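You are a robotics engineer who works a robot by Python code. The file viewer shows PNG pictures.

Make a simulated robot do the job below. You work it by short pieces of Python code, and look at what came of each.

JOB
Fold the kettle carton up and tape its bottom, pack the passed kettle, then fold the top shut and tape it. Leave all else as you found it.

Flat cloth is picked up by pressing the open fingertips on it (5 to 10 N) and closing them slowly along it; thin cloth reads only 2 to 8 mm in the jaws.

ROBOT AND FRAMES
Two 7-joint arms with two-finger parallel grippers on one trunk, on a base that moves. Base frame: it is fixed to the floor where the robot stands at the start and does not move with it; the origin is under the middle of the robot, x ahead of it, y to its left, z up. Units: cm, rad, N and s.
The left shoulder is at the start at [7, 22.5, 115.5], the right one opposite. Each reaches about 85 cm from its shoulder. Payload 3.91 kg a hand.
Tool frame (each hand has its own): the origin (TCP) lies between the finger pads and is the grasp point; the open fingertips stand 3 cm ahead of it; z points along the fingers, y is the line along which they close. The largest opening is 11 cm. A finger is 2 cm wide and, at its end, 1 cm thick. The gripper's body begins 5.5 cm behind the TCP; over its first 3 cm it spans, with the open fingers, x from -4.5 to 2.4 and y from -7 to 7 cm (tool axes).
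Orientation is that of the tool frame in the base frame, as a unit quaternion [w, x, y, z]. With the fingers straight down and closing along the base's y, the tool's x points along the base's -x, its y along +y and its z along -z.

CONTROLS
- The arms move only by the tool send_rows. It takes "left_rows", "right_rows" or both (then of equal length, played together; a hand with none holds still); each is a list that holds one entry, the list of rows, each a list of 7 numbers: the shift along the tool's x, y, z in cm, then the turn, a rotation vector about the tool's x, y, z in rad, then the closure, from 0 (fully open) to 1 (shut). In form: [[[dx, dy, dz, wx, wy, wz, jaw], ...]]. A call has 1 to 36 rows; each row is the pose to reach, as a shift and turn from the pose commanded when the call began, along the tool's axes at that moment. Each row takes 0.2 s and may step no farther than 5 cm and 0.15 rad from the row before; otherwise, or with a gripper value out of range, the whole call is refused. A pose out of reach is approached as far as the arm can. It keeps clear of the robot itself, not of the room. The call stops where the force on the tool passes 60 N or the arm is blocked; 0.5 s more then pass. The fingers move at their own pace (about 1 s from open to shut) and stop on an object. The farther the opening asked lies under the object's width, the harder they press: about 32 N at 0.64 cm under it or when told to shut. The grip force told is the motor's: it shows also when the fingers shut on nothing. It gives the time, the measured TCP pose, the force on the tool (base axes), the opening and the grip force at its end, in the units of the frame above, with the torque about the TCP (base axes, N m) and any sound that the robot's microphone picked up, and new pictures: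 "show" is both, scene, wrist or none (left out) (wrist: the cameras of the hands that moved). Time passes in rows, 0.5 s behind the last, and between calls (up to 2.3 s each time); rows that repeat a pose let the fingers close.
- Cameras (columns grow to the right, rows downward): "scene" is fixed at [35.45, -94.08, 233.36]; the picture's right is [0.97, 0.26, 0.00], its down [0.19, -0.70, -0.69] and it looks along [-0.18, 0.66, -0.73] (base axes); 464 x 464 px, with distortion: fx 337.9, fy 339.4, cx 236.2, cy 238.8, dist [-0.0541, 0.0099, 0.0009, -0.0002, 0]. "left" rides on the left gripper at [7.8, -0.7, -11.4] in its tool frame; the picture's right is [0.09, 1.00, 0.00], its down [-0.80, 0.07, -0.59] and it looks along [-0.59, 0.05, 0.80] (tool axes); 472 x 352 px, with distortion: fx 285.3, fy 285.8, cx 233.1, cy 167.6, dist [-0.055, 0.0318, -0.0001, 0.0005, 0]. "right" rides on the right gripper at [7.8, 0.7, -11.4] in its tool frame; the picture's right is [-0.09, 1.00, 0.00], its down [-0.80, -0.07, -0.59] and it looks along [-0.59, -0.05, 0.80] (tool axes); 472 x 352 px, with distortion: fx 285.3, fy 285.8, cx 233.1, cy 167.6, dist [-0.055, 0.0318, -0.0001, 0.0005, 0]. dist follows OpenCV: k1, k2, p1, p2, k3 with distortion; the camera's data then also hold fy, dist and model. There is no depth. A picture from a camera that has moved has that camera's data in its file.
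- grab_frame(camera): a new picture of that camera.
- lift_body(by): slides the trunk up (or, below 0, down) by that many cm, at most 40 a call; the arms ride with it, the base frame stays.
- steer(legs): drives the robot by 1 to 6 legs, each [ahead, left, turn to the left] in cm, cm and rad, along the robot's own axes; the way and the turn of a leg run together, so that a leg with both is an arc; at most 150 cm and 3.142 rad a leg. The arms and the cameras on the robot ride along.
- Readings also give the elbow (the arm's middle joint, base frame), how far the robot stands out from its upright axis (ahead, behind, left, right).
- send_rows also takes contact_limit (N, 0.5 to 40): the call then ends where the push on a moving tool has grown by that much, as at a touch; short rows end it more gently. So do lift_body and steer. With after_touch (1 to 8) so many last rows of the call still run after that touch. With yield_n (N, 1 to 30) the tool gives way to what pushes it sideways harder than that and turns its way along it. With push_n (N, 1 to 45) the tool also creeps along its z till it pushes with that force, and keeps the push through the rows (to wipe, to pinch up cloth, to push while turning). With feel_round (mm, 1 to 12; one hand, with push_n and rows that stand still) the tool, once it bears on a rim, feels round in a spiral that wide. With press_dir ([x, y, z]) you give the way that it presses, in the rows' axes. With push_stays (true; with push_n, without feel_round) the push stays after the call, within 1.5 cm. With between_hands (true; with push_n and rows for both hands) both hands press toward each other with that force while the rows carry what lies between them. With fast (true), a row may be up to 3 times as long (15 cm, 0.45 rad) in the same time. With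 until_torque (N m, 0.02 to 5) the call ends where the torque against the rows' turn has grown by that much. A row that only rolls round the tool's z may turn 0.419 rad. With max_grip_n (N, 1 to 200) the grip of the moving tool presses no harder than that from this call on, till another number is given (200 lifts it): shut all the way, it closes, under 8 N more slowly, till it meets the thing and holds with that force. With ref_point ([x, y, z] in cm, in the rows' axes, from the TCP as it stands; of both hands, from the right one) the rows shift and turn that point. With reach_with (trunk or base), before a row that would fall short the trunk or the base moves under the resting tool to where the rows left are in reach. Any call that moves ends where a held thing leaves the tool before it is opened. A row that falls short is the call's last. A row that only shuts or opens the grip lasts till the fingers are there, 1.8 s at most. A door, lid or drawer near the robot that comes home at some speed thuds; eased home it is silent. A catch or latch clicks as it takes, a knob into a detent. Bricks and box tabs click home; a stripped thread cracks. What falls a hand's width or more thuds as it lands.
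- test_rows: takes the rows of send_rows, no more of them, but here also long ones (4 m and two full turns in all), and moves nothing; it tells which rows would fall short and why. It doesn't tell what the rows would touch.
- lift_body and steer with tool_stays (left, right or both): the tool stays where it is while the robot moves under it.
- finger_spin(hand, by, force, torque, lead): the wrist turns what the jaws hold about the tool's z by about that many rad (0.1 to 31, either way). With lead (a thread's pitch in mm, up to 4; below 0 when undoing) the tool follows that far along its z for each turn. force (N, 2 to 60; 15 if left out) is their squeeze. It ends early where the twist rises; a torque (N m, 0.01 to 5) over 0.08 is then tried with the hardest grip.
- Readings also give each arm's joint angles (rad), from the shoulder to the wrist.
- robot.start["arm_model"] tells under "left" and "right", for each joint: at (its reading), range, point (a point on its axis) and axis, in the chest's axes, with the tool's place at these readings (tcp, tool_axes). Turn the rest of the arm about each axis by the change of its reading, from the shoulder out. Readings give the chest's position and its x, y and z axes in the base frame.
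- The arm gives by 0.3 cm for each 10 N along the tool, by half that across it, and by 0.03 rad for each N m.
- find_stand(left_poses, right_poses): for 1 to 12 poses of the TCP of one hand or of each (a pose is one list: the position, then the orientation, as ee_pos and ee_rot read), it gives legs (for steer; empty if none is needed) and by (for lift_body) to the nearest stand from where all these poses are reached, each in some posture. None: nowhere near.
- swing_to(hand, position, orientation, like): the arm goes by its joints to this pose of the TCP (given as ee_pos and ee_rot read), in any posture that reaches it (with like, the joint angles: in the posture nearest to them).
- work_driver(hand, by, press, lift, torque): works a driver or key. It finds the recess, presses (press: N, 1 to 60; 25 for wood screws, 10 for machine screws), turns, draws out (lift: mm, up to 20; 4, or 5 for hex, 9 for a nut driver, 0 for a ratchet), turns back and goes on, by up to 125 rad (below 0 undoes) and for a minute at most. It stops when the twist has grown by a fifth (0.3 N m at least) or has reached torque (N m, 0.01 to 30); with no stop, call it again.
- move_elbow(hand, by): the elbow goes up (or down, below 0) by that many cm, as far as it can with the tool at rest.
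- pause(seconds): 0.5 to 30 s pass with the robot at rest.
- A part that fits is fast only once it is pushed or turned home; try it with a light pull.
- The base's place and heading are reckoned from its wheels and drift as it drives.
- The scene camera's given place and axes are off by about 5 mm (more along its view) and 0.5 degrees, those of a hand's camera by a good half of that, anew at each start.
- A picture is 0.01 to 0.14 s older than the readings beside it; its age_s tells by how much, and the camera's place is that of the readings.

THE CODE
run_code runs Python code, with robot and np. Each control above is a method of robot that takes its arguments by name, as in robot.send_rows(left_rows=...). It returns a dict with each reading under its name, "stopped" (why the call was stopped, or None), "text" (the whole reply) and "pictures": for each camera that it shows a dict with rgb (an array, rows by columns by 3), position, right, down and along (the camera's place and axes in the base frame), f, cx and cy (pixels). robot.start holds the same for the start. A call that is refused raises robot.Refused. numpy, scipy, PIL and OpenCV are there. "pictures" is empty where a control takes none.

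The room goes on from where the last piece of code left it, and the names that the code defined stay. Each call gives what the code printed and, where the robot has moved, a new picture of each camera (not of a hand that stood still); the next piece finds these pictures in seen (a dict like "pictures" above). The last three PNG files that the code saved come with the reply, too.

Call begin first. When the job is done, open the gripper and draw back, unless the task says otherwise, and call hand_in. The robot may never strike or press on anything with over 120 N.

Request:
begin()

```text
The code runs in /workdir/runs/start0.
t: 0.0
left_ee_pos: [40.89, 43.06, 101.45]
left_ee_rot: [0.0, 0.0, 1.0, -0.001]
left_ft_force: [0.1, 0.6, 0.8]
left_torque: [0.01, -0.03, 0.01]
left_finger_gap: 11.0
left_gripper_force: 0.0
left_joint angles: [-0.213, 2.053, 0.281, 1.859, -1.464, 0.459, 2.004]
left_elbow: [11.83, 48.9, 129.22]
right_ee_pos: [43.65, 7.58, 104.84]
right_ee_rot: [-0.001, 0.0, 1.0, -0.001]
right_ft_force: [0.2, 0.7, 0.0]
right_torque: [-0.04, 0.0, 0.02]
right_finger_gap: 10.99
right_gripper_force: 0.1
right_joint angles: [2.463, -0.086, -2.1, 1.573, -0.934, 0.883, -3.002]
right_elbow: [26.35, -17.95, 138.06]
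trunk travel left (down, up): [-65.0, 29.0]
robot x, y, heading: [-0.1, 0.04, 0.002]
stands out: [48.3, 26.5, 56.8, 28.3]
chest position: [0.37, 0.27, 115.42]
chest axes: [[1.0, 0.0, -0.0034], [0.0, 1.0, -0.0023], [0.0034, 0.0023, 1.0]]
at 0 s; pictures: scene, right, left
```

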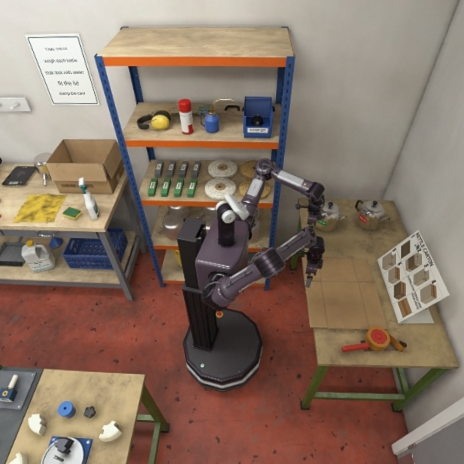

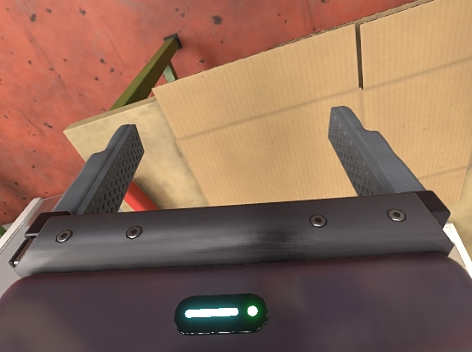

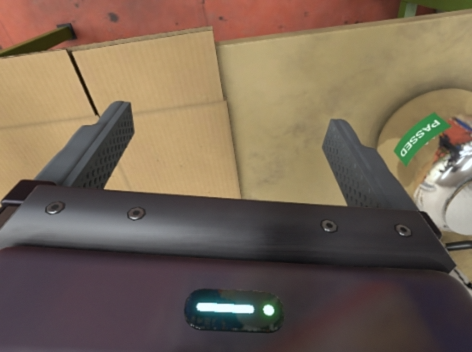

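```python
from PIL import Image
import cv2, json
print(robot.start.keys())
for k,v in robot.start.items():
    if k not in('pictures','text'): print(k,v)
P=robot.start['pictures']
for k,v in P.items():
    print(k,{a:b for a,b in v.items() if a!='rgb'})
im=Image.fromarray(P['scene']['rgb'])
im.crop((270,170,464,400)).resize((194*5,230*5),Image.BICUBIC).save('a.png')
im.resize((1160,1160),Image.BICUBIC).save('b.png')
```

```text
dict_keys(['stopped', 'text', 't', 'left_ee_pos', 'left_ee_rot', 'left_ft_force', 'left_torque', 'left_finger_gap', 'left_gripper_force', 'left_joint angles', 'left_elbow', 'right_ee_pos', 'right_ee_rot', 'right_ft_force', 'right_torque', 'right_finger_gap', 'right_gripper_force', 'right_joint angles', 'right_elbow', 'trunk travel left (down, up)', 'robot x, y, heading', 'stands out', 'chest position', 'chest axes', 'pictures', 'arm_model'])
stopped None
t 0.0
left_ee_pos [40.89, 43.06, 101.45]
left_ee_rot [0.0, 0.0, 1.0, -0.001]
left_ft_force [0.1, 0.6, 0.8]
left_torque [0.01, -0.03, 0.01]
left_finger_gap 11.0
left_gripper_force 0.0
left_joint angles [-0.213, 2.053, 0.281, 1.859, -1.464, 0.459, 2.004]
left_elbow [11.83, 48.9, 129.22]
right_ee_pos [43.65, 7.58, 104.84]
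right_ee_rot [-0.001, 0.0, 1.0, -0.001]
right_ft_force [0.2, 0.7, 0.0]
right_torque [-0.04, 0.0, 0.02]
right_finger_gap 10.99
right_gripper_force 0.1
right_joint angles [2.463, -0.086, -2.1, 1.573, -0.934, 0.883, -3.002]
right_elbow [26.35, -17.95, 138.06]
trunk travel left (down, up) [-65.0, 29.0]
robot x, y, heading [-0.1, 0.04, 0.002]
stands out [48.3, 26.5, 56.8, 28.3]
chest position [0.37, 0.27, 115.42]
chest axes [[1.0, 0.0, -0.0034], [0.0, 1.0, -0.0023], [0.0034, 0.0023, 1.0]]
arm_model {'left': {'at': [-0.21293, 2.05268, 0.28065, 1.85843, -1.46468, 0.45867, 2.00364], 'range': [[-1.15192, 2.96706], [-0.40143, 2.56563], [-2.56563, 2.56563], [0.03491, 2.51327], [-1.46608, 1.46608], [-2.00713, 2.00713], [-3.00197, 3.00197]], 'point': [[6.6, 15.23, 0.08], [6.6, 22.23, 0.09], [7.47, 30.2, 4.19], [11.48, 48.53, 13.83], [38.52, 39.48, 12.14], [39.96, 42.52, 5.43], [39.99, 42.54, -0.07]], 'axis': [[0.0, -1.0, -0.0023], [0.9781, 0.0005, -0.208], [-0.0964, -0.8851, -0.4553], [0.0939, 0.4473, -0.8894], [-0.3736, -0.8123, -0.448], [-0.9077, 0.4196, -0.0039], [-0.006, -0.0037, 1.0]], 'slides': [False, False, False, False, False, False, False], 'tcp': [40.07, 42.59, -13.56], 'tool_axes': [[-1.0, 0.0002, -0.006], [0.0001, 1.0, 0.0037], [0.006, 0.0037, -1.0]]}, 'right': {'at': [2.46283, -0.0857, -2.09928, 1.57289, -0.93323, 0.88349, -3.00232], 'range': [[-1.15192, 2.96706], [-0.40143, 2.56563], [-2.56563, 2.56563], [0.03491, 2.51327], [-1.46608, 1.46608], [-2.00713, 2.00713], [-3.00197, 3.00197]], 'point': [[6.6, -15.77, 0.01], [6.6, -22.77, -0.01], [12.21, -22.01, 6.99], [25.98, -18.53, 22.58], [37.1, 6.18, 13.52], [42.86, 7.0, 8.8], [42.9, 7.02, 3.3]], 'axis': [[0.0, -1.0, -0.0023], [0.7805, 0.0015, -0.6252], [0.6229, 0.0838, 0.7778], [-0.701, 0.5013, 0.5073], [0.6236, 0.0855,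 0.7771], [-0.1391, 0.9903, 0.0026], [0.0061, 0.0035, -1.0]], 'slides': [False, False, False, False, False, False, False], 'tcp': [42.98, 7.07, -10.2], 'tool_axes': [[-1.0, -0.0003, -0.0061], [-0.0003, 1.0, 0.0035], [0.0061, 0.0035, -1.0]]}}
scene {'position': array([ 35.45, -94.08, 233.36]), 'right': array([0.9666, 0.2561, 0.    ]), 'down': array([ 0.1861, -0.7022, -0.6873]), 'along': array([-0.176 ,  0.6644, -0.7264]), 'f': 337.9, 'cx': 236.2, 'cy': 238.8, 'fy': 339.4, 'dist': array([-0.0541,  0.0099,  0.0009, -0.0002,  0.    ]), 'model': 'radial', 'age_s': 0.042}
right {'position': array([ 35.93,   8.16, 116.33]), 'right': array([ 8.790e-02,  9.961e-01, -4.000e-04]), 'down': array([ 0.8012, -0.0705,  0.5942]), 'along': array([ 0.5919, -0.0526, -0.8042]), 'f': 285.3, 'cx': 233.1, 'cy': 167.6, 'fy': 285.8, 'dist': array([-0.055 ,  0.0318, -0.0001,  0.0005,  0.    ]), 'model': 'radial', 'age_s': 0.026}
left {'position': array([ 32.86,  42.38, 112.84]), 'right': array([-8.630e-02,  9.962e-01, -2.000e-04]), 'down': array([0.8009, 0.0696, 0.5947]), 'along': array([ 0.5926,  0.0512, -0.8039]), 'f': 285.3, 'cx': 233.1, 'cy': 167.6, 'fy': 285.8, 'dist': array([-0.055 ,  0.0318, -0.0001,  0.0005,  0.    ]), 'model': 'radial', 'age_s': 0.022}
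at 0 s; pictures: a.png, b.png
```

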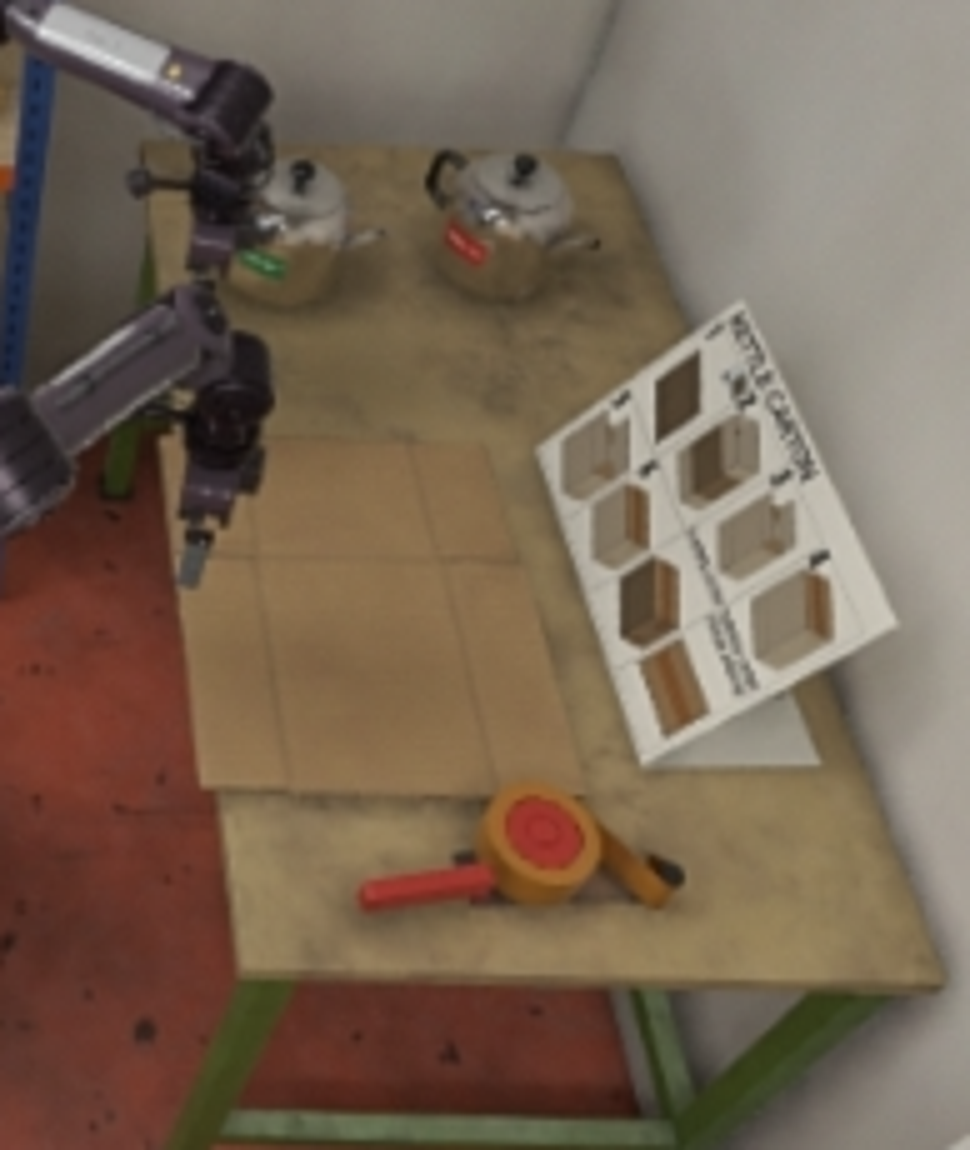

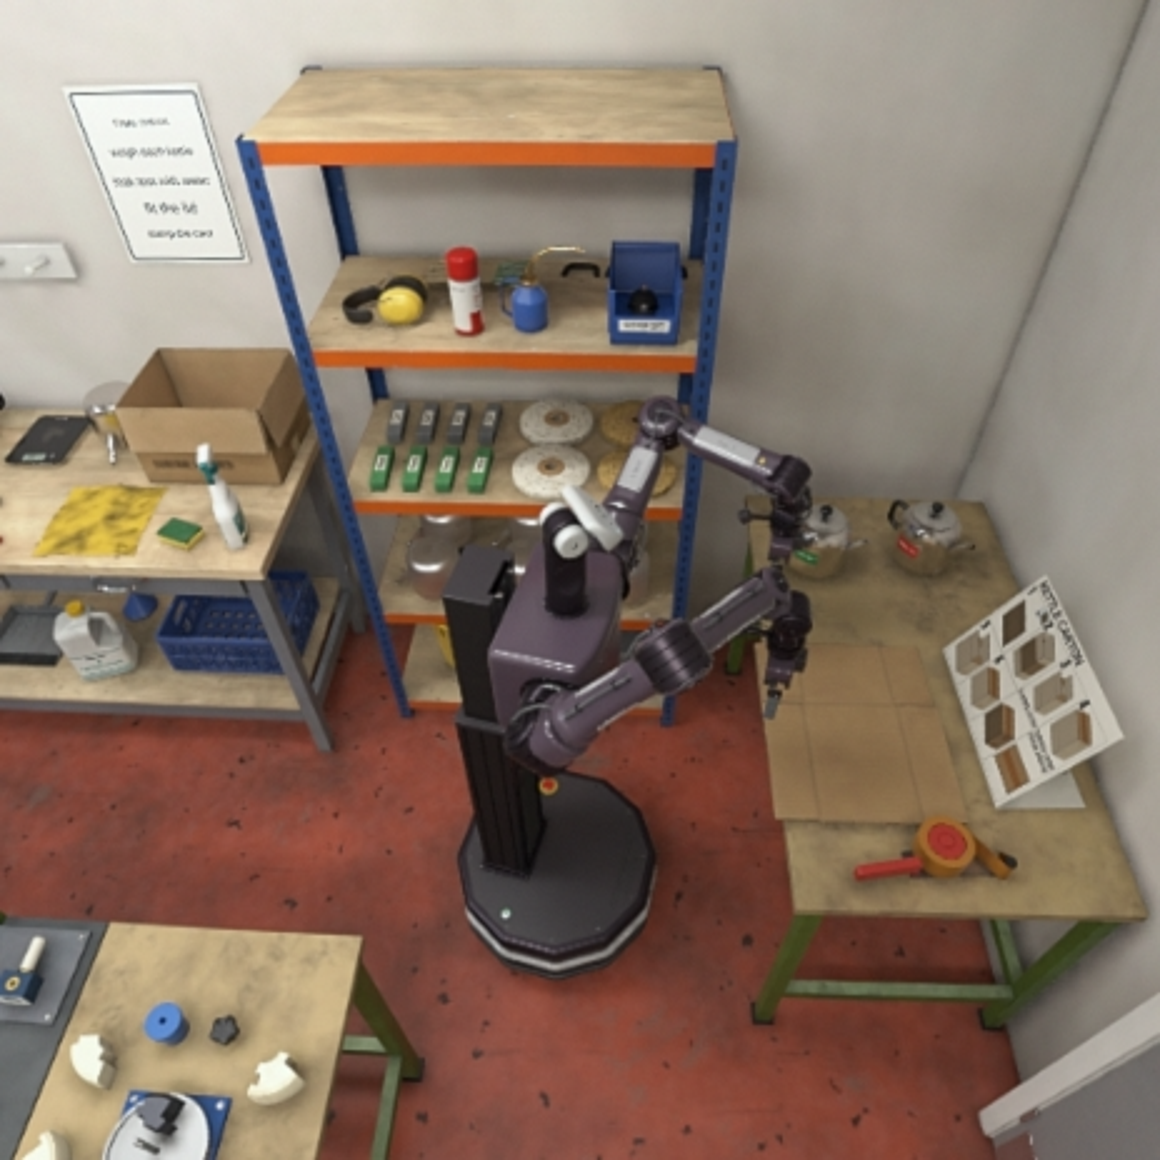

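```python
import numpy as np, cv2, time
from scipy.spatial.transform import Rotation as Rot, Slerp
from PIL import Image, ImageDraw
np.set_printoptions(precision=2,suppress=True,linewidth=150)
def K(c): return np.array([[c['f'],0,c['cx']],[0,c.get('fy',c['f']),c['cy']],[0,0,1]])
def ray(c,u,v):
    p=cv2.undistortPoints(np.array([[[u,v]]],float),K(c),np.array(c['dist']))[0,0]
    d=p[0]*np.array(c['right'])+p[1]*np.array(c['down'])+np.array(c['along'])
    return np.array(c['position']),d/np.linalg.norm(d)
def onz(c,u,v,z):
    o,d=ray(c,u,v); return o+d*(z-o[2])/d[2]
def onplane(c,u,v,p,n):
    o,d=ray(c,u,v); return o+d*np.dot(np.array(p)-o,n)/np.dot(d,n)
def proj(c,p):
    p=np.atleast_2d(np.array(p,float))-np.array(c['position'])
    q=np.stack([p@c['right'],p@c['down'],p@c['along']],1)
    r,_=cv2.projectPoints(q,np.zeros(3),np.zeros(3),K(c),np.array(c['dist']))
    return r[:,0,:].squeeze()
def tri(*obs):
    A=np.zeros((3,3));b=np.zeros(3);rs=[]
    for c,u,v in obs:
        o,d=ray(c,u,v);M=np.eye(3)-np.outer(d,d);A+=M;b+=M@o;rs.append((o,M))
    p=np.linalg.solve(A,b)
    return p,[round(float(np.linalg.norm(M@(p-o))),2) for o,M in rs]
def crop(c,box=None,s=3,name='a.png',grid=True):
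    im=Image.fromarray(c['rgb'])
    if box is None: box=(0,0,im.width,im.height)
    im=im.crop(box).resize(((box[2]-box[0])*s,(box[3]-box[1])*s),Image.BICUBIC)
    if grid:
        d=ImageDraw.Draw(im); st=10 if s>=5 else 20
        for u in range((box[0]//st+1)*st,box[2],st):
            x=(u-box[0]+.5)*s; d.line([(x,0),(x,6)],fill=(0,255,255)); d.text((x-8,7),str(u),fill=(0,255,255))
        for v in range((box[1]//st+1)*st,box[3],st):
            y=(v-box[1]+.5)*s; d.line([(0,y),(6,y)],fill=(0,255,255)); d.text((8,y-5),str(v),fill=(0,255,255))
    im.save(name)
S0=P['scene'];L0=P['left'];R0=P['right']
def sc(x,y): return (270+x/5-.5,170+y/5-.5)
print('carton corner near-left',tri((S0,*sc(160,440)),(L0,212,27)))
print('carton corner near-right',tri((S0,*sc(203,787)),(R0,152,89)))
print('table corner',tri((S0,*sc(240,975)),(R0,63,131)))
print('slot end',tri((L0,99,115),(R0,361,88)),tri((L0,68,48),(R0,358,24)))
```

```text
carton corner near-left (array([39.25, 40.75, 80.57]), [0.51, 0.51])
carton corner near-right (array([49.29, -3.55, 80.4 ]), [0.57, 0.57])
table corner (array([ 55.53, -20.53,  77.25]), [0.33, 0.33])
slot end (array([52.21, 25.16, 76.78]), [0.22, 0.22]) (array([43.4 , 23.21, 77.13]), [0.35, 0.35])
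at 0 s; pictures: none, as the robot has not moved
```

```python
ST={'r':robot.start}
def upd(r):
    if 'left_ee_pos' in r or 'right_ee_pos' in r:
        d=dict(ST['r']); d.update(r); ST['r']=d
    return r
def q2R(q): return Rot.from_quat([q[1],q[2],q[3],q[0]]).as_matrix()
def R2q(R):
    q=Rot.from_matrix(R).as_quat(); return [float(q[3]),float(q[0]),float(q[1]),float(q[2])]
def pose(h):
    r=ST['r']; return np.array(r[h+'_ee_pos'],float),q2R(r[h+'_ee_rot'])
JAW={'left':0.0,'right':0.0}
def nrm(v): v=np.array(v,float); return v/np.linalg.norm(v)
def RZ(z,y=None,x=None):
    z=nrm(z)
    if y is not None:
        y=np.array(y,float); y=nrm(y-z*(y@z)); x=np.cross(y,z)
    else:
        x=np.array(x,float); x=nrm(x-z*(x@z)); y=np.cross(z,x)
    return np.stack([x,y,z],1)
def rot(ax,deg): return Rot.from_rotvec(nrm(ax)*np.radians(deg)).as_matrix()
def interp(p0,R0_,p1,R1,n):
    rv=Rot.from_matrix(R0_.T@R1).as_rotvec()
    return [(p0+(p1-p0)*t,R0_@Rot.from_rotvec(rv*t).as_matrix()) for t in np.arange(1,n+1)/n]
def nsteps(p0,R0_,p1,R1,step,astep):
    a=np.linalg.norm(Rot.from_matrix(R0_.T@R1).as_rotvec())
    return max(1,int(np.ceil(np.linalg.norm(p1-p0)/step)),int(np.ceil(a/astep)))
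def torows(h,poses,jaw=None,base=None):
    p0,R0_=pose(h) if base is None else base
    rows=[]
    for i,ps in enumerate(poses):
        j=ps[2] if len(ps)>2 else (JAW[h] if jaw is None else jaw)
        rows.append([float(x) for x in list(R0_.T@(ps[0]-p0))+list(Rot.from_matrix(R0_.T@ps[1]).as_rotvec())+[j]])
    return rows
def path(h,wps,step=3.5,astep=0.12):
    p,R=pose(h); out=[]
    for w in wps:
        p1=p if w[0] is None else np.array(w[0],float); R1=R if w[1] is None else w[1]
        out+=interp(p,R,p1,R1,nsteps(p,R,p1,R1,step,astep)); p,R=p1,R1
    return out
def rep(r=None,hs=('left','right')):
    s=ST['r']
    if r is not None and r.get('stopped'): print('STOPPED:',r['stopped'])
    for h in hs:
        p,R=pose(h)
        print(h[0].upper(),'p',p,'z',R[:,2],'x',R[:,0],'F',s[h+'_ft_force'],'T',s[h+'_torque'],'gap',s[h+'_finger_gap'],'g',s[h+'_gripper_force'])
    if r is not None:
        known=set(robot.start.keys())
        ex={k:v for k,v in r.items() if k not in known}
        if ex: print('  extra',ex)
def send(L=None,R=None,quiet=False,**kw):
    a={}
    if L is not None: a['left_rows']=[L]
    if R is not None: a['right_rows']=[R]
    r=upd(robot.send_rows(**a,**kw))
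    if L is not None: JAW['left']=L[-1][6]
    if R is not None: JAW['right']=R[-1][6]
    if not quiet or r.get('stopped'): rep(r,[h for h,x in(('left',L),('right',R)) if x is not None])
    return r
def run(h,poses,jaw=None,quiet=False,**kw):
    for i in range(0,len(poses),36):
        rows=torows(h,poses[i:i+36],jaw)
        r=send(**{('L' if h=='left' else 'R'):rows},quiet=quiet or i+36<len(poses),**kw)
        if r.get('stopped'): break
    return r
def mv(h,p=None,R=None,jaw=None,step=3.5,astep=0.12,**kw):
    return run(h,path(h,[(p,R)],step,astep),jaw,**kw)
def mvs(h,wps,jaw=None,step=3.5,astep=0.12,**kw):
    return run(h,path(h,wps,step,astep),jaw,**kw)
def test(h,wps):
    ps=path(h,wps,10,0.3)
    r=robot.test_rows(**{h+'_rows':[torows(h,ps[:36])]}); print(r['text']); return r
def grip(h,j,n=1,**kw):
    return send(**{('L' if h=='left' else 'R'):[[0,0,0,0,0,0,j]]*n},**kw)
def swing(h,p,R,**kw):
    r=upd(robot.swing_to(hand=h,position=[float(x) for x in p],orientation=R2q(R),**kw)); rep(r,[h]); return r
def grab(c): 
    r=robot.grab_frame(camera=c); return r['pictures'][c]
def joints():
    s=ST['r']
    for h in('left','right'): print(h,s[h+'_joint angles'],'elbow',s[h+'_elbow'])
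    print('base',s['robot x, y, heading'],'chest',s['chest position'],s['trunk travel left (down, up)'])
for nm,(x,y) in dict(bl=(535,450),br=(642,767),t1=(143,145),t2=(612,152),t3=(943,987),t4=(240,975)).items():
    print(nm,onz(S0,*sc(x,y),77))
Rd=RZ([0,0,-1],y=[0,1,0])
Rl=rot([0,0,1],14)@rot([0,1,0],-35)@Rd
print(Rl)
test('right',[([55,12,118],Rl)])
```

```text
bl [84.4  54.15 77.  ]
br [94.66 12.41 77.  ]
t1 [30.46 98.81 77.  ]
t2 [ 96.73 115.26  77.  ]
t3 [122.03  -5.11  77.  ]
t4 [ 55.88 -20.28  77.  ]
[[-0.79 -0.24  0.56]
 [-0.2   0.97  0.14]
 [-0.57  0.   -0.82]]
every row is in reach
at 0 s; pictures: scene
```

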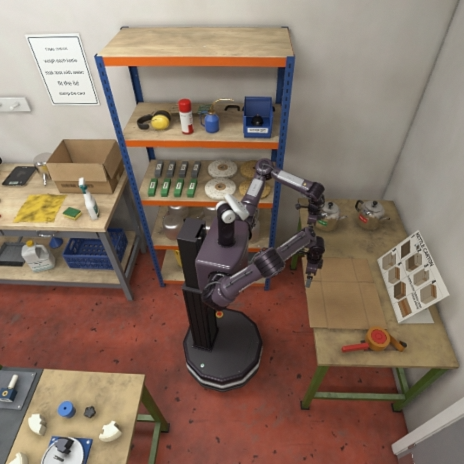

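```python
Rl=rot([0,0,1],14)@rot([0,1,0],-40)@Rd
test('left',[([66,32,112],Rl)])
r=mv('left',[66,32,112],Rl,show='wrist')
c=r['pictures']['left']
Image.fromarray(c['rgb']).rotate(180).resize((472*3,352*3),Image.BICUBIC).save('a.png')
joints()
```

```text
every row is in reach
L p [ 65.94  31.75 111.89] z [ 0.62  0.16 -0.77] x [-0.74 -0.18 -0.64] F [0.2, 0.4, -0.5] T [0.01, 0.04, 0.03] gap 11.0 g 0.0
  extra {"left joints allow a turn about the tool's z of": [5.585, -0.524]}
left [-0.714, 2.429, 0.838, 1.524, -1.066, 0.045, 2.555] elbow [23.49, 41.14, 132.4]
right [2.466, -0.087, -2.098, 1.573, -0.935, 0.887, -3.002] elbow [26.24, -18.39, 137.71]
base [-0.1, 0.04, 0.002] chest [0.46, 0.18, 115.26] [-65.0, 29.0]
at 3 s; pictures: scene, left, a.png
```

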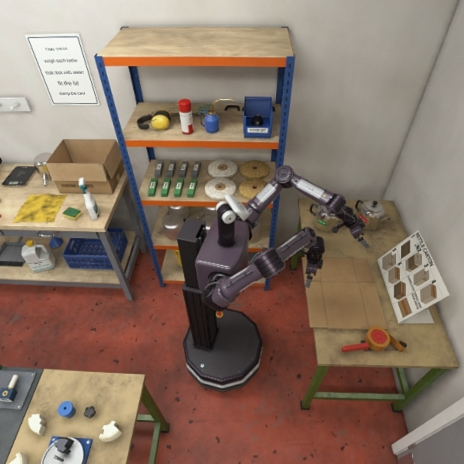

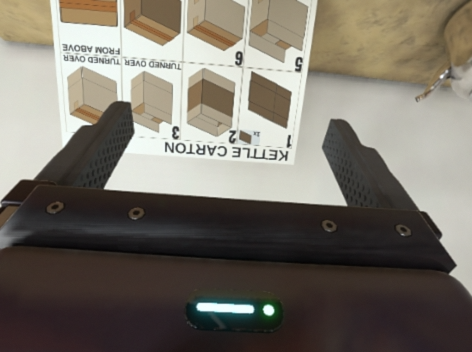

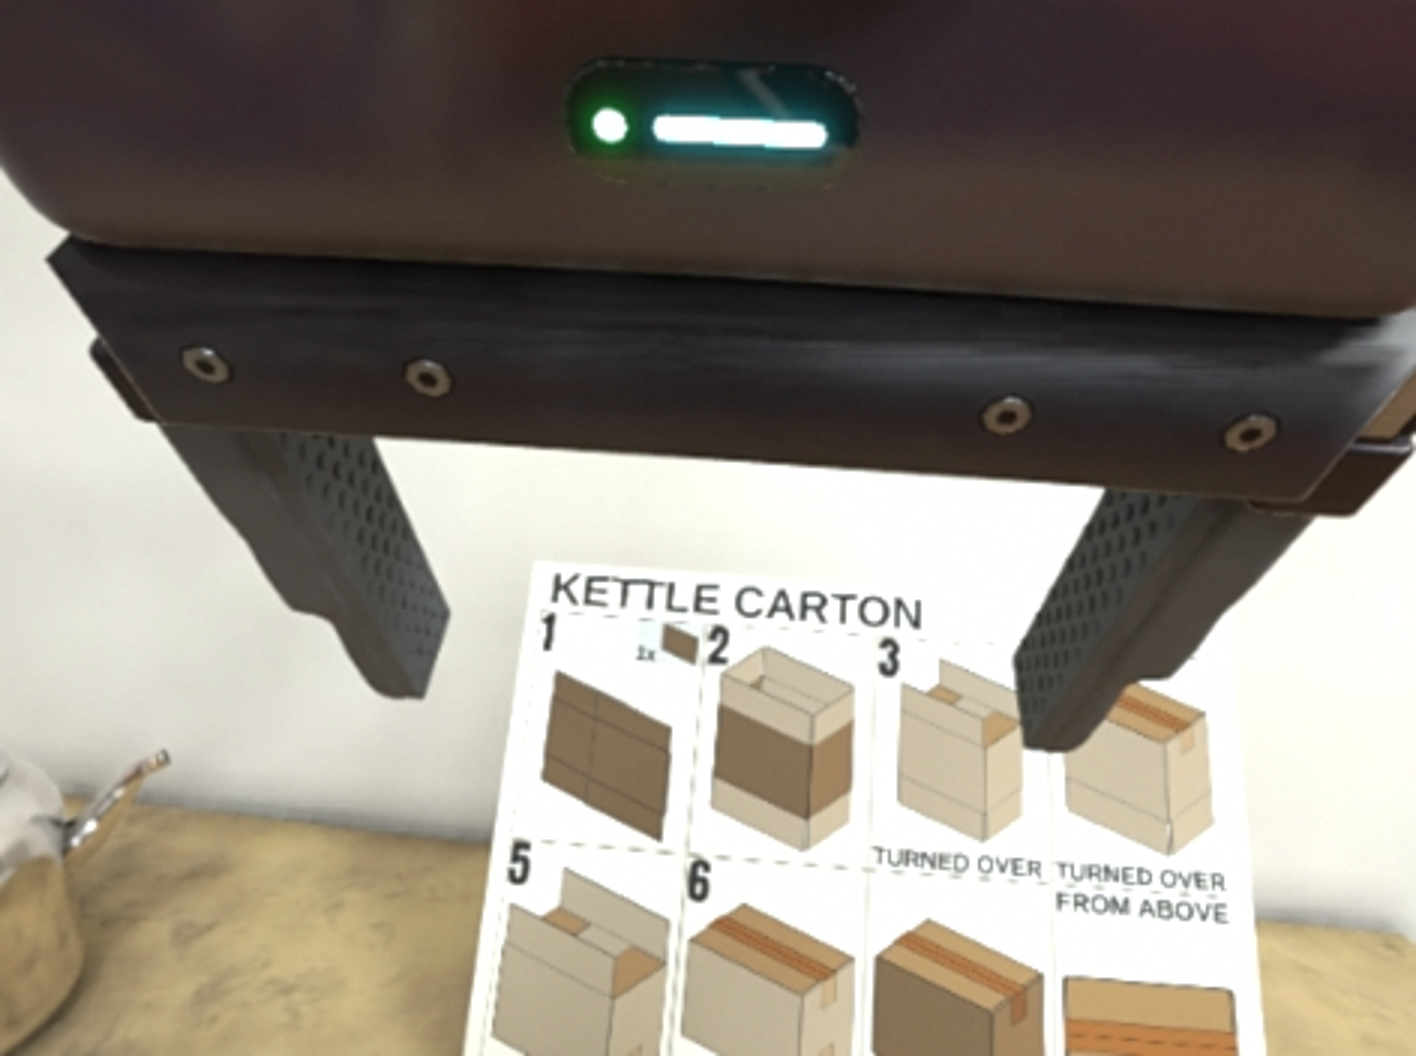

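```python
Rl=rot([0,0,1],14)@rot([0,1,0],-25)@Rd
r=mv('left',[76,27,104],Rl,show='wrist')
c=r['pictures']['left']; B1=c
Image.fromarray(c['rgb'][:215]).rotate(180).resize((472*3,215*3),Image.LANCZOS).save('a.png')
```

```text
L p [ 70.82  29.45 108.16] z [ 0.52  0.13 -0.85] x [-0.82 -0.2  -0.53] F [0.1, 0.4, -0.5] T [0.0, 0.0, -0.02] gap 11.0 g 0.0
  extra {'left hand out of reach, approached as far as the arm can': 'row 3 (row 3: joint 1, 2 at its end (1 is at the shoulder); short by 3.4 cm and 0.07 rad)', "left joints allow a turn about the tool's z of": [5.236, -0.698]}
at 4 s; pictures: scene, left, a.png
```

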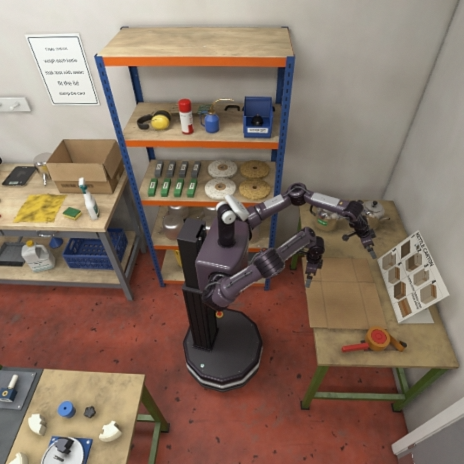

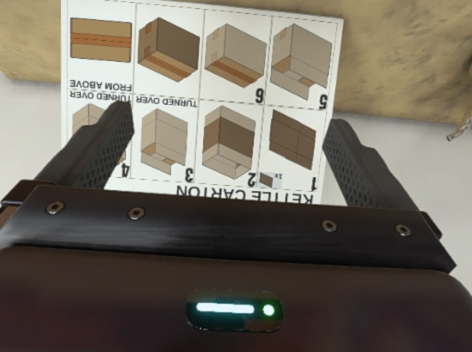

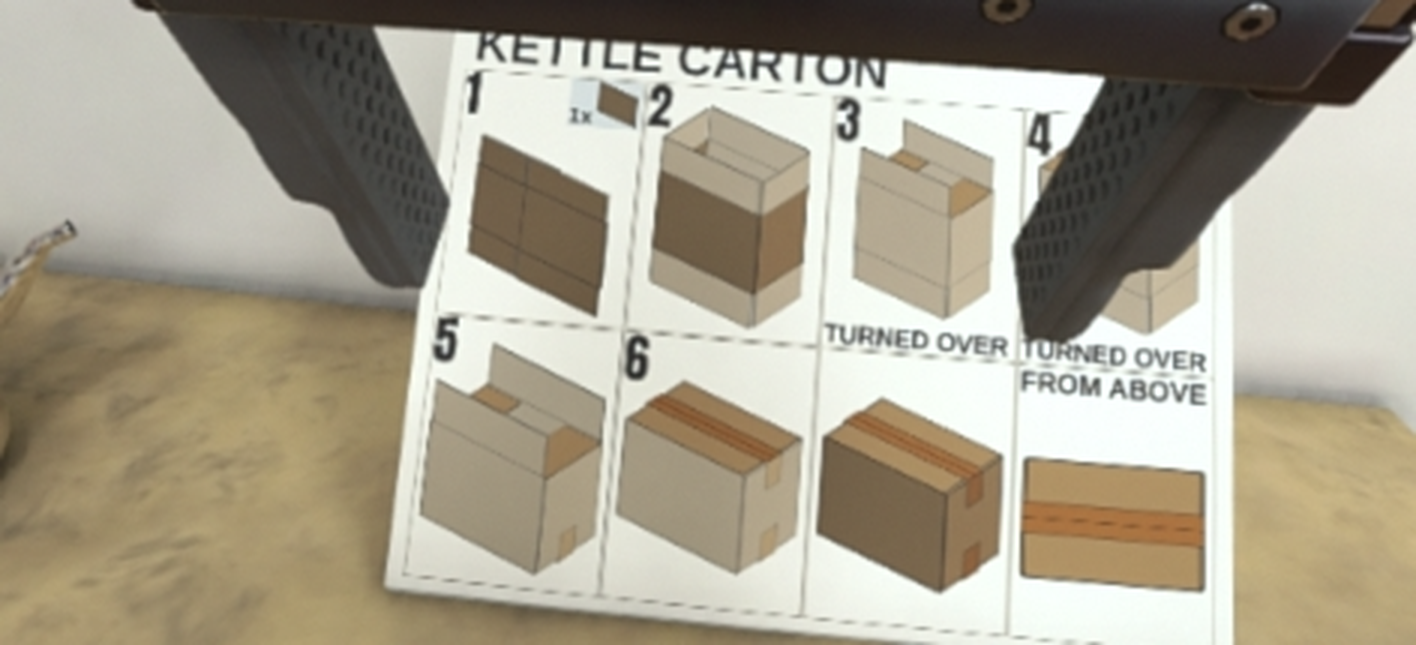

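```python
print(onz(S0,378,338,82),onz(S0,343,348,79),onz(S0,405,346,79))
Rl=rot([0,0,1],13)@rot([0,1,0],-5)@Rd
r=mv('left',[48,52,108],Rl,show='wrist'); KL1=r['pictures']['left']
Rr=rot([0,0,1],13)@rot([0,1,0],0)@Rd
test('right',[([66,-7,104],Rr)])
r=mv('right',[66,-7,104],Rr,show='wrist'); G1=r['pictures']['right']
Image.fromarray(G1['rgb'][:215]).rotate(180).resize((472*3,215*3),Image.LANCZOS).save('a.png')
joints()
```

```text
[82.71 -2.03 82.  ] [66.85 -9.88 79.  ] [96.65 -1.34 79.  ]
L p [ 47.88  52.   107.8 ] z [ 0.09  0.02 -1.  ] x [-0.97 -0.23 -0.09] F [0.0, 0.7, -0.1] T [-0.02, 0.03, 0.0] gap 11.0 g 0.0
  extra {"left joints allow a turn about the tool's z of": [5.236, -1.047]}
right hand would fall short: row 2, 3 (row 2: joint 3, 7 at its end (1 is at the shoulder); short by 7.1 cm and 0.052 rad; another posture of the arm reaches the last pose; with reach_with the robot looks for a place from which the rows are in reach)
R p [ 52.44   1.57 104.67] z [ 0.01  0.   -1.  ] x [-1.   -0.09 -0.01] F [0.1, -0.5, 0.0] T [-0.01, 0.01, 0.01] gap 10.99 g 0.1
  extra {'right hand out of reach, approached as far as the arm can': 'row 4 (row 4: joint 3, 7 at its end (1 is at the shoulder); short by 2.6 cm and 0.017 rad)', "right joints allow a turn about the tool's z of": [6.283, 0.0]}
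left [-0.349, 2.33, 0.15, 1.395, -1.292, 0.709, 1.963] elbow [16.11, 44.24, 134.52]
right [2.538, -0.155, -2.538, 1.464, -0.438, 1.038, -3.026] elbow [25.35, -16.59, 138.88]
base [-0.1, 0.04, 0.002] chest [0.44, 0.25, 115.48] [-65.0, 29.0]
at 9 s; pictures: scene, right, left, a.png
```

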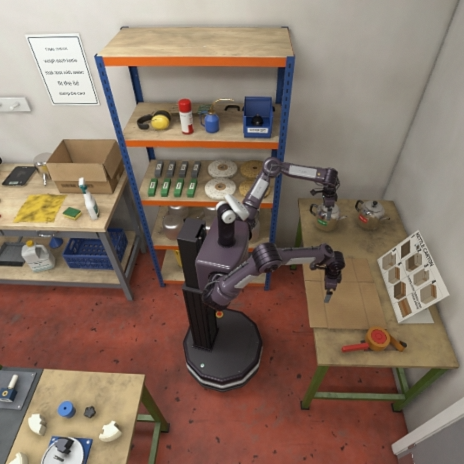

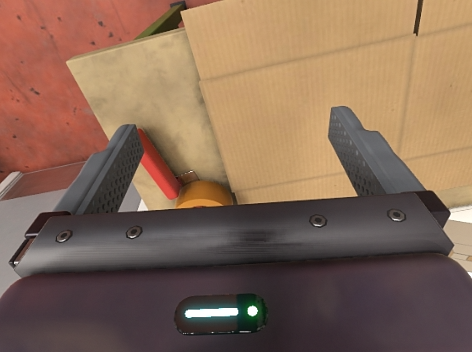

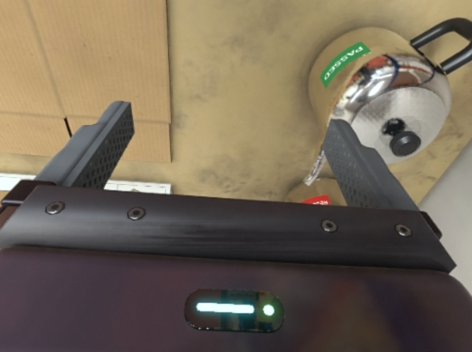

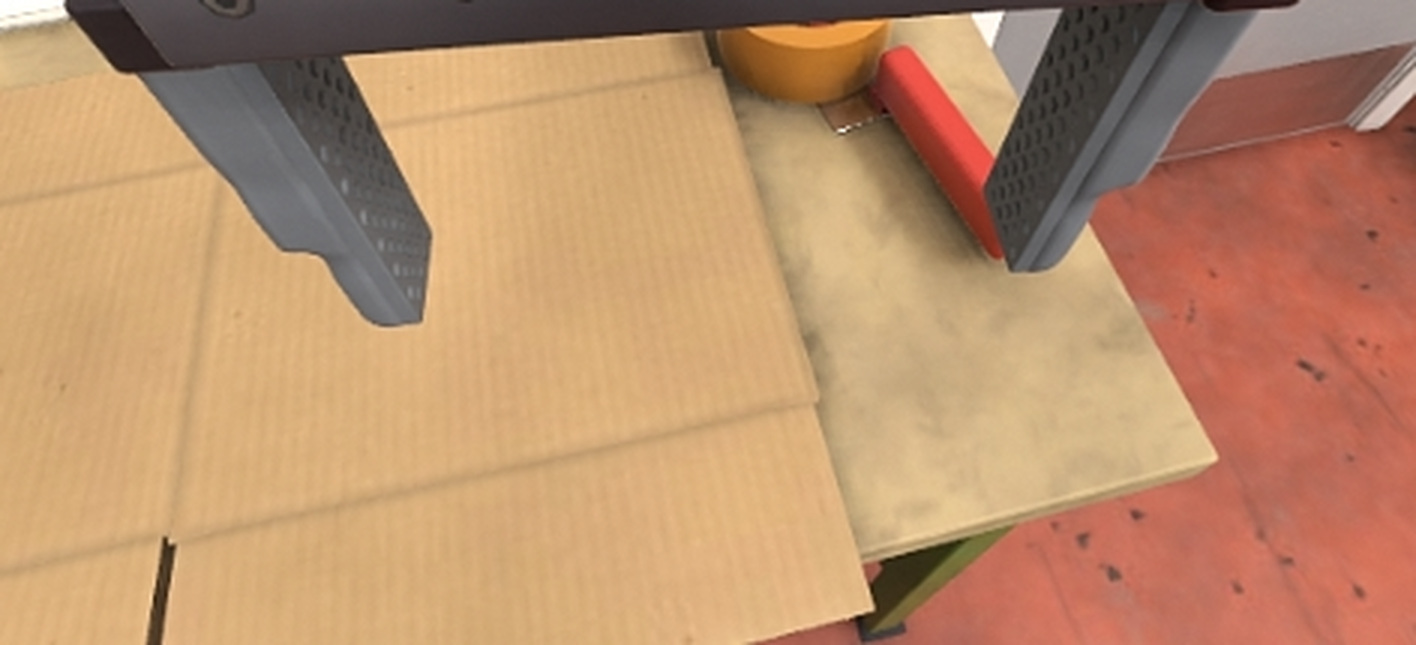

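```python
AM=robot.start['arm_model']
def fk_chest(h,q,full=False):
    m=AM[h]; R=np.eye(3); t=np.zeros(3); pts=[]; axs=[]
    for i in range(7):
        a=nrm(m['axis'][i]); p=np.array(m['point'][i])
        pts.append(R@p+t); axs.append(R@a)
        Ri=Rot.from_rotvec(a*(q[i]-m['at'][i])).as_matrix()
        t=R@(p-Ri@p)+t; R=R@Ri
    TA=np.array(m['tool_axes']).T
    P_=R@np.array(m['tcp'])+t; RR=R@TA
    return (P_,RR,np.array(pts),np.array(axs)) if full else (P_,RR)
def chest():
    s=ST['r']; return np.array(s['chest position']),np.array(s['chest axes']).T
for h in('left','right'):
    cp,cR=chest(); p,R=fk_chest(h,ST['r'][h+'_joint angles']); print(cp+cR@p,pose(h)[0]); print((cR@R-pose(h)[1]).round(3))
    p,R,pts,axs=fk_chest(h,np.zeros(7),True); print(p,R,pts,axs,sep='\n')
```

```text
[ 47.45  51.67 107.98] [ 47.89  51.89 107.53]
[[ 0. -0.  0.]
 [-0. -0.  0.]
 [-0.  0.  0.]]
[  6.91  22.43 -84.9 ]
[[-1. -0.  0.]
 [-0.  1.  0.]
 [-0.  0. -1.]]
[[  6.6   15.23   0.08]
 [  6.6   22.23   0.09]
 [  6.63  22.25  -8.91]
 [  8.71  22.3  -29.91]
 [  6.81  22.37 -58.41]
 [  6.84  22.39 -65.91]
 [  6.86  22.4  -71.41]]
[[ 0. -1. -0.]
 [ 1.  0.  0.]
 [-0. -0.  1.]
 [ 0. -1. -0.]
 [ 1.  0.  0.]
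 [ 0. -1. -0.]
 [-0. -0.  1.]]
[ 52.13   1.25 104.98] [ 52.44   1.57 104.67]
[[-0.  0.  0.]
 [ 0.  0.  0.]
 [-0.  0.  0.]]
[  6.86 -22.57 -84.99]
[[-1. -0.  0.]
 [-0.  1.  0.]
 [-0.  0. -1.]]
[[  6.6  -15.77   0.01]
 [  6.6  -22.77  -0.  ]
 [  6.62 -22.74  -9.01]
 [  8.69 -22.7  -29.99]
 [  6.78 -22.63 -58.5 ]
 [  6.81 -22.61 -65.99]
 [  6.82 -22.6  -71.49]]
[[ 0. -1. -0.]
 [-1.  0. -0.]
 [ 0.  0. -1.]
 [ 0. -1. -0.]
 [-1. -0. -0.]
 [ 0. -1. -0.]
 [ 0.  0. -1.]]
at 9 s; pictures: none, as the robot has not moved
```

```python
LO=np.array(AM['left']['range'])[:,0]; HI=np.array(AM['left']['range'])[:,1]
def _rod(a,t):
    x,y,z=a; c=np.cos(t); s=np.sin(t); C=1-c
    return np.array([[c+x*x*C,x*y*C-z*s,x*z*C+y*s],[y*x*C+z*s,c+y*y*C,y*z*C-x*s],[z*x*C-y*s,z*y*C+x*s,c+z*z*C]])
_M={}
for h in('left','right'):
    p,R,pts,axs=fk_chest(h,np.zeros(7),True); _M[h]=(p,R,pts,axs)
def fk(h,q):
    p0,R0_,pts0,axs0=_M[h]; R=np.eye(3); t=np.zeros(3); pts=np.zeros((7,3)); axs=np.zeros((7,3))
    for i in range(7):
        pts[i]=R@pts0[i]+t; axs[i]=R@axs0[i]
        Ri=_rod(axs0[i],q[i]); t=R@(pts0[i]-Ri@pts0[i])+t; R=R@Ri
    return R@p0+t,R@R0_,pts,axs
def rv(R):
    c=np.clip((np.trace(R)-1)/2,-1,1); a=np.arccos(c)
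    v=np.array([R[2,1]-R[1,2],R[0,2]-R[2,0],R[1,0]-R[0,1]])
    if a<1e-6: return v/2
    if a>3.1: return Rot.from_matrix(R).as_rotvec()
    return v*a/(2*np.sin(a))
def ik1(h,p,R,q,it=60,center=0.3):
    q=np.array(q,float); mid=(LO+HI)/2; half=(HI-LO)/2
    for k in range(it):
        pp,RR,pts,axs=fk(h,q)
        e=np.r_[(p-pp)/30,rv(R@RR.T)]
        J=np.vstack([np.cross(axs,pp-pts).T/30,axs.T])
        Jp=J.T@np.linalg.inv(J@J.T+1e-3*np.eye(6))
        u=(q-mid)/half
        dq=Jp@e
        if k<it-6: dq+=(np.eye(7)-Jp@J)@(-center*u**5/half)
        m=np.abs(dq).max()
        if m>0.4: dq*=0.4/m
        q=np.clip(q+dq,LO,HI)
    pp,RR,pts,axs=fk(h,q)
    return q,np.linalg.norm(p-pp)+30*np.linalg.norm(rv(R@RR.T)),pts
def tochest(p,R,ch=None):
    cp,cR=chest() if ch is None else ch
    return cR.T@(np.array(p,float)-cp),cR.T@R
def margin(q): return float(np.minimum(q-LO,HI-q).min())
rng=np.random.default_rng(0)
def iks(h,p,R,ch=None,n=16,show=True):
    cp,cR=chest() if ch is None else ch
    pc,Rc=tochest(p,R,ch); out=[]
    for i in range(n):
        q,e,pts=ik1(h,pc,Rc,LO+(HI-LO)*rng.uniform(.15,.85,7))
        if e<0.3 and not any(np.abs(q-o[1]).max()<0.5 for o in out): out.append((margin(q),q,cp+cR@pts[3]))
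    out.sort(key=lambda o:-o[0])
    if show:
        for o in out[:4]: print('  m %.2f'%o[0],o[1],'elbow',o[2].round(0))
        if not out: print('  none')
    return out
t=time.time()
iks('right',[66,-7,104],Rr); print(time.time()-t)
iks('right',[66,-7,104],Rr@rot([0,0,1],180));
iks('right',[66,-7,104],Rr@rot([0,0,1],90));
iks('right',[66,-7,104],Rr@rot([0,0,1],-90));
```

```text
none
0.641547679901123
  m 0.04 [ 1.61 -0.17  0.38  0.1  -1.24 -1.97 -1.97] elbow [ 37. -18. 118.]
  m 0.04 [ 1.61 -0.17  0.38  0.1  -1.24 -1.97  2.74] elbow [ 37. -18. 118.]
  none
at 9 s; pictures: none, as the robot has not moved
```

```python
print('corner',tri((G1,67,61),(R0,63,131),(S0,*sc(240,975))))
for z in (76,77,78):
    a=onz(G1,67,61,z); b=onz(L0,470,8,z); b2=onz(L0,218,44,z); a2=onz(G1,183,27,z)
    print(z,a,a2,b2,b,np.degrees(np.arctan2(a[0]-b[0],b[1]-a[1])))
print('carton corner NR',tri((G1,181,12),(R0,152,89)))
print('slot end',tri((G1,416,35),(R0,361,88),(L0,99,115)))
print('crease R',tri((G1,198,81),(R0,177,141)))
T13=rot([0,0,1],13)
for nm,(u,v) in dict(shelfL=(163,286),shelfR=(267,289),legNR=(305,407),legFR=(397,410),legNL=(294,268)).items():
    print(nm,T13.T@onz(S0,u,v,0))
print('shelf top R',T13.T@tri((S0,290,57),({'position':onz(S0,267,289,0),'right':np.array([1,0,0.]),'down':np.array([0,1,0.]),'along':np.array([0,0,1.]),'f':1,'cx':0,'cy':0,'dist':np.zeros(5)},0,0))[0])
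print('other table',T13.T@onz(S0,144,375,77))
```

```text
corner (array([ 55.48, -20.59,  77.35]), [0.13, 0.31, 0.37])
76 [ 55.81 -21.49  76.  ] [51.69 -4.88 76.  ] [41.44 41.25 76.  ] [34.87 69.98 76.  ] 12.897355847716312
77 [ 55.53 -20.92  77.  ] [51.51 -4.73 77.  ] [41.2  41.28 77.  ] [34.81 69.23 77.  ] 12.942193399375405
78 [ 55.25 -20.35  78.  ] [51.33 -4.57 78.  ] [40.97 41.32 78.  ] [34.76 68.48 78.  ] 12.98834468218737
carton corner NR (array([49.79, -4.72, 77.27]), [0.05, 0.05])
slot end (array([52.24, 25.22, 76.89]), [0.2, 0.16, 0.31])
crease R (array([58.69, -3.15, 76.91]), [0.24, 0.24])
shelfL [-53.59  64.6    0.  ]
shelfR [33.85 64.45  0.  ]
legNR [ 56.1  -28.06   0.  ]
legFR [116.42 -28.92   0.  ]
legNL [58.31 87.46  0.  ]
shelf top R [ 33.22  64.53 180.31]
other table [-31.48 -40.    77.  ]
at 9 s; pictures: none, as the robot has not moved
```

```python
TT=rot([0,0,1],12.95)
def camT(c):
    if c.get('T'): return c
    d=dict(c)
    for k in('position','right','down','along'): d[k]=TT.T@np.array(c[k])
    d['T']=True; return d
def pose(h):
    r=ST['r']; return TT.T@np.array(r[h+'_ee_pos'],float),TT.T@q2R(r[h+'_ee_rot'])
def force(h): return TT.T@np.array(ST['r'][h+'_ft_force'],float)
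def torque(h): return TT.T@np.array(ST['r'][h+'_torque'],float)
def chest():
    s=ST['r']; return TT.T@np.array(s['chest position']),TT.T@np.array(s['chest axes']).T
def rep(r=None,hs=('left','right')):
    s=ST['r']
    if r is not None and r.get('stopped'): print('STOPPED:',r['stopped'])
    for h in hs:
        p,R=pose(h)
        print(h[0].upper(),'p',p,'z',R[:,2],'x',R[:,0],'F',force(h).round(1),'T',torque(h),'gap',s[h+'_finger_gap'],'g',s[h+'_gripper_force'])
    if r is not None:
        known=set(robot.start.keys())
        ex={k:v for k,v in r.items() if k not in known and 'allow a turn' not in k}
        if ex: print('  extra',ex)
def swing(h,p,R,like=None):
    kw={} if like is None else {'like':[float(x) for x in like]}
    r=upd(robot.swing_to(hand=h,position=[float(x) for x in TT@np.array(p,float)],orientation=R2q(TT@R),**kw)); rep(r,[h]); return r
def grab(c):
    r=robot.grab_frame(camera=c); return camT(r['pictures'][c])
def joints():
    s=ST['r']
    for h in('left','right'): print(h,np.array(s[h+'_joint angles']),'elbow',(TT.T@np.array(s[h+'_elbow'])).round(0))
    b=s['robot x, y, heading']
    print('base',(TT.T@[b[0],b[1],0])[:2],'hd',round(np.degrees(b[2])-12.95,2),'chest',chest()[0],s['trunk travel left (down, up)'])
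def lift(by,**kw):
    r=upd(robot.lift_body(by=by,**kw)); rep(r); return r
def steer(legs,**kw):
    r=upd(robot.steer(legs=legs,**kw)); rep(r); return r
S0,L0,R0,G1,KL1,B1=[camT(c) for c in (S0,L0,R0,G1,KL1,B1)]
lift(15)
steer([[0,0,0.224],[10,6,0]])
joints()
print(iks('right',[75,-20,104],Rd))
```

```text
L p [ 58.42  39.82 122.5 ] z [ 0.09  0.   -1.  ] x [-1.   -0.   -0.09] F [-0.2 -0.3 -0.6] T [-0.03 -0.    0.  ] gap 11.0 g 0.0
R p [ 51.55 -10.13 119.64] z [ 0.  0. -1.] x [-0.99  0.14 -0.  ] F [-0.3  0.8  0. ] T [ 0.07  0.03 -0.01] gap 10.99 g 0.0
L p [ 57.73  58.49 122.7 ] z [ 0.09  0.02 -1.  ] x [-0.97 -0.23 -0.09] F [-0.6 -0.7 -0.1] T [-0.01 -0.01  0.  ] gap 11.0 g 0.1
R p [ 62.54   8.   119.71] z [ 0.  0. -1.] x [-1.  -0.1 -0. ] F [-0.8  0.6 -0.5] T [ 0.01 -0.   -0.01] gap 10.99 g 0.1
left [-0.34  2.34  0.13  1.41 -1.27  0.72  1.98] elbow [ 26.  50. 150.]
right [ 2.55 -0.17 -2.56  1.47 -0.39  1.04 -3.  ] elbow [ 35. -10. 154.]
base [9.72 6.3 ] hd 0.51 chest [ 10.66   6.46 130.47] [-80.0, 14.0]
  m 0.23 [ 1.79 -0.17  2.25  0.79  1.24  0.6  -2.22] elbow [ 47. -13. 136.]
  m 0.17 [ 1.77  0.31 -2.21  0.75 -1.3   0.54  2.04] elbow [ 46. -24. 135.]
  m 0.06 [ 0.83  0.07 -0.02  1.11  0.17 -1.95 -0.2 ] elbow [ 41. -18. 112.]
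  m 0.05 [ 0.85  0.01  0.18  1.09 -0.35 -1.95  0.2 ] elbow [ 41. -17. 112.]
[(0.2266507483498852, array([ 1.79, -0.17,  2.25,  0.79,  1.24,  0.6 , -2.22]), array([ 46.79, -12.63, 135.71])), (0.17016511144490054, array([ 1.77,  0.31, -2.21,  0.75, -1.3 ,  0.54,  2.04]), array([ 46.18, -23.74, 134.99])), (0.0606855195540601, array([ 0.83,  0.07, -0.02,  1.11,  0.17, -1.95, -0.2 ]), array([ 40.88, -18.25, 111.81])), (0.05463464654501049, array([ 0.85,  0.01,  0.18,  1.09, -0.35, -1.95,  0.2 ]), array([ 41.17, -16.9 , 112.09]))]
at 14 s; pictures: scene, right, left
```

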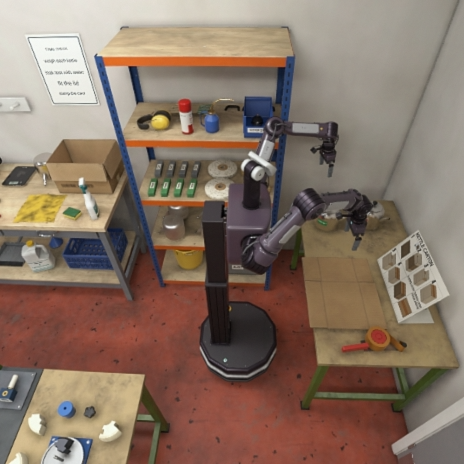

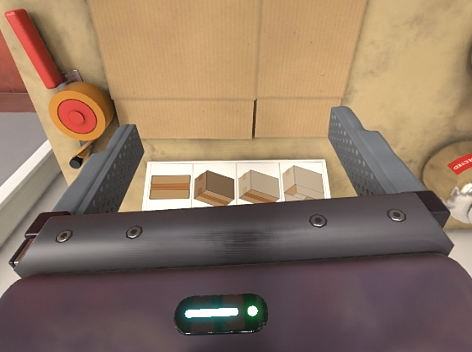

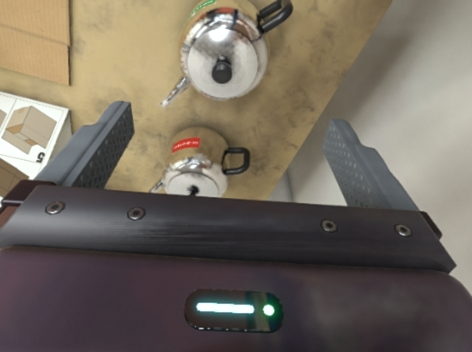

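```python
KL2=camT(seen['left']); G2=camT(seen['right']); S1=camT(seen['scene'])
def pitch(d,yaw=0): return rot([0,0,1],yaw)@rot([0,1,0],-d)@Rd
o=iks('right',[68,-18,104],pitch(10))
nat=[x for x in o if x[1][5]<-1][0][1]
swing('right',[68,-18,104],pitch(10),like=nat)
joints()
G3=grab('right')
def up(c,name='a.png',rows=215,s=3):
    Image.fromarray(c['rgb'][:rows]).rotate(180).resize((472*s,rows*s),Image.LANCZOS).save(name)
up(G3)
```

```text
m 0.24 [ 1.83  0.72 -1.98  1.5  -1.22  0.09  2.36] elbow [ 41. -35. 136.]
  m 0.04 [ 0.49 -0.    0.07  1.65 -0.07 -1.97  0.  ] elbow [ 33. -16. 105.]
  m 0.04 [-1.09  2.53  0.79  1.55 -0.98  0.26  2.5 ] elbow [ 41. -32. 141.]
  m 0.02 [ 0.51  0.13 -0.14  1.63  0.44 -1.98 -0.31] elbow [ 34. -20. 106.]
Traceback (most recent call last):
  File "code11", line 6, in <module>
    swing('right',[68,-18,104],pitch(10),like=nat)
    ~~~~~^^^^^^^^^^^^^^^^^^^^^^^^^^^^^^^^^^^^^^^^^
  File "code10", line 26, in swing
    r=upd(robot.swing_to(hand=h,position=[float(x) for x in TT@np.array(p,float)],orientation=R2q(TT@R),**kw)); rep(r,[h]); return r
          ~~~~~~~~~~~~~~^^^^^^^^^^^^^^^^^^^^^^^^^^^^^^^^^^^^^^^^^^^^^^^^^^^^^^^^^^^^^^^^^^^^^^^^^^^^^^^^^^^^^
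Refused: it found no way there; nothing moved
at 14 s; pictures: scene
```

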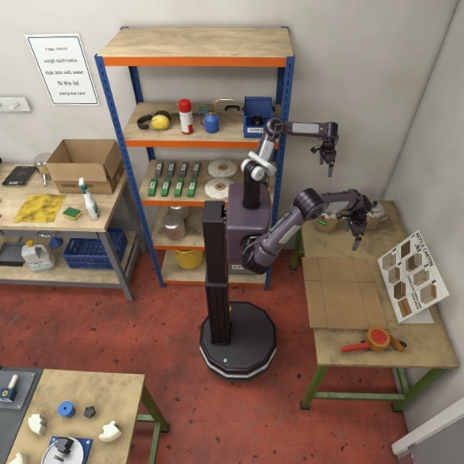

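```python
def pitch(d,yaw=0): return rot([0,0,1],yaw)@rot([0,1,0],-d)@Rd
def up(c,name='a.png',rows=215,s=3):
    Image.fromarray(c['rgb'][:rows]).rotate(180).resize((472*s,rows*s),Image.LANCZOS).save(name)
def natq(h,p,R):
    q,e,pts=ik1(h,*tochest(p,R),[0.4,0.2,0,1.4,0,-1.0,0]); return q,e
for p,R in [([70,-12,118],pitch(60)),([72,-12,118],pitch(90)),([68,-12,112],pitch(40))]:
    q,e=natq('right',p,R); print(q,e)
    try:
        swing('right',p,R,like=q); break
    except robot.Refused as ex: print(ex)
joints()
```

```text
[ 0.32  0.18 -0.2   2.11  0.05 -1.37  0.22] 2.6605268949662427e-13
R p [ 70.05 -11.96 117.96] z [ 0.87  0.   -0.5 ] x [-0.5   0.   -0.87] F [ 0.6 -0.2  0. ] T [-0.02 -0.02  0.01] gap 10.99 g 0.1
left [-0.35  2.34  0.13  1.4  -1.27  0.72  1.97] elbow [ 26.  50. 149.]
right [ 1.03  0.88 -0.82  2.04 -1.17 -0.98  2.13] elbow [ 35. -38. 121.]
base [9.71 6.29] hd 0.51 chest [ 10.39   6.33 130.46] [-80.0, 14.0]
at 21 s; pictures: scene, right
```

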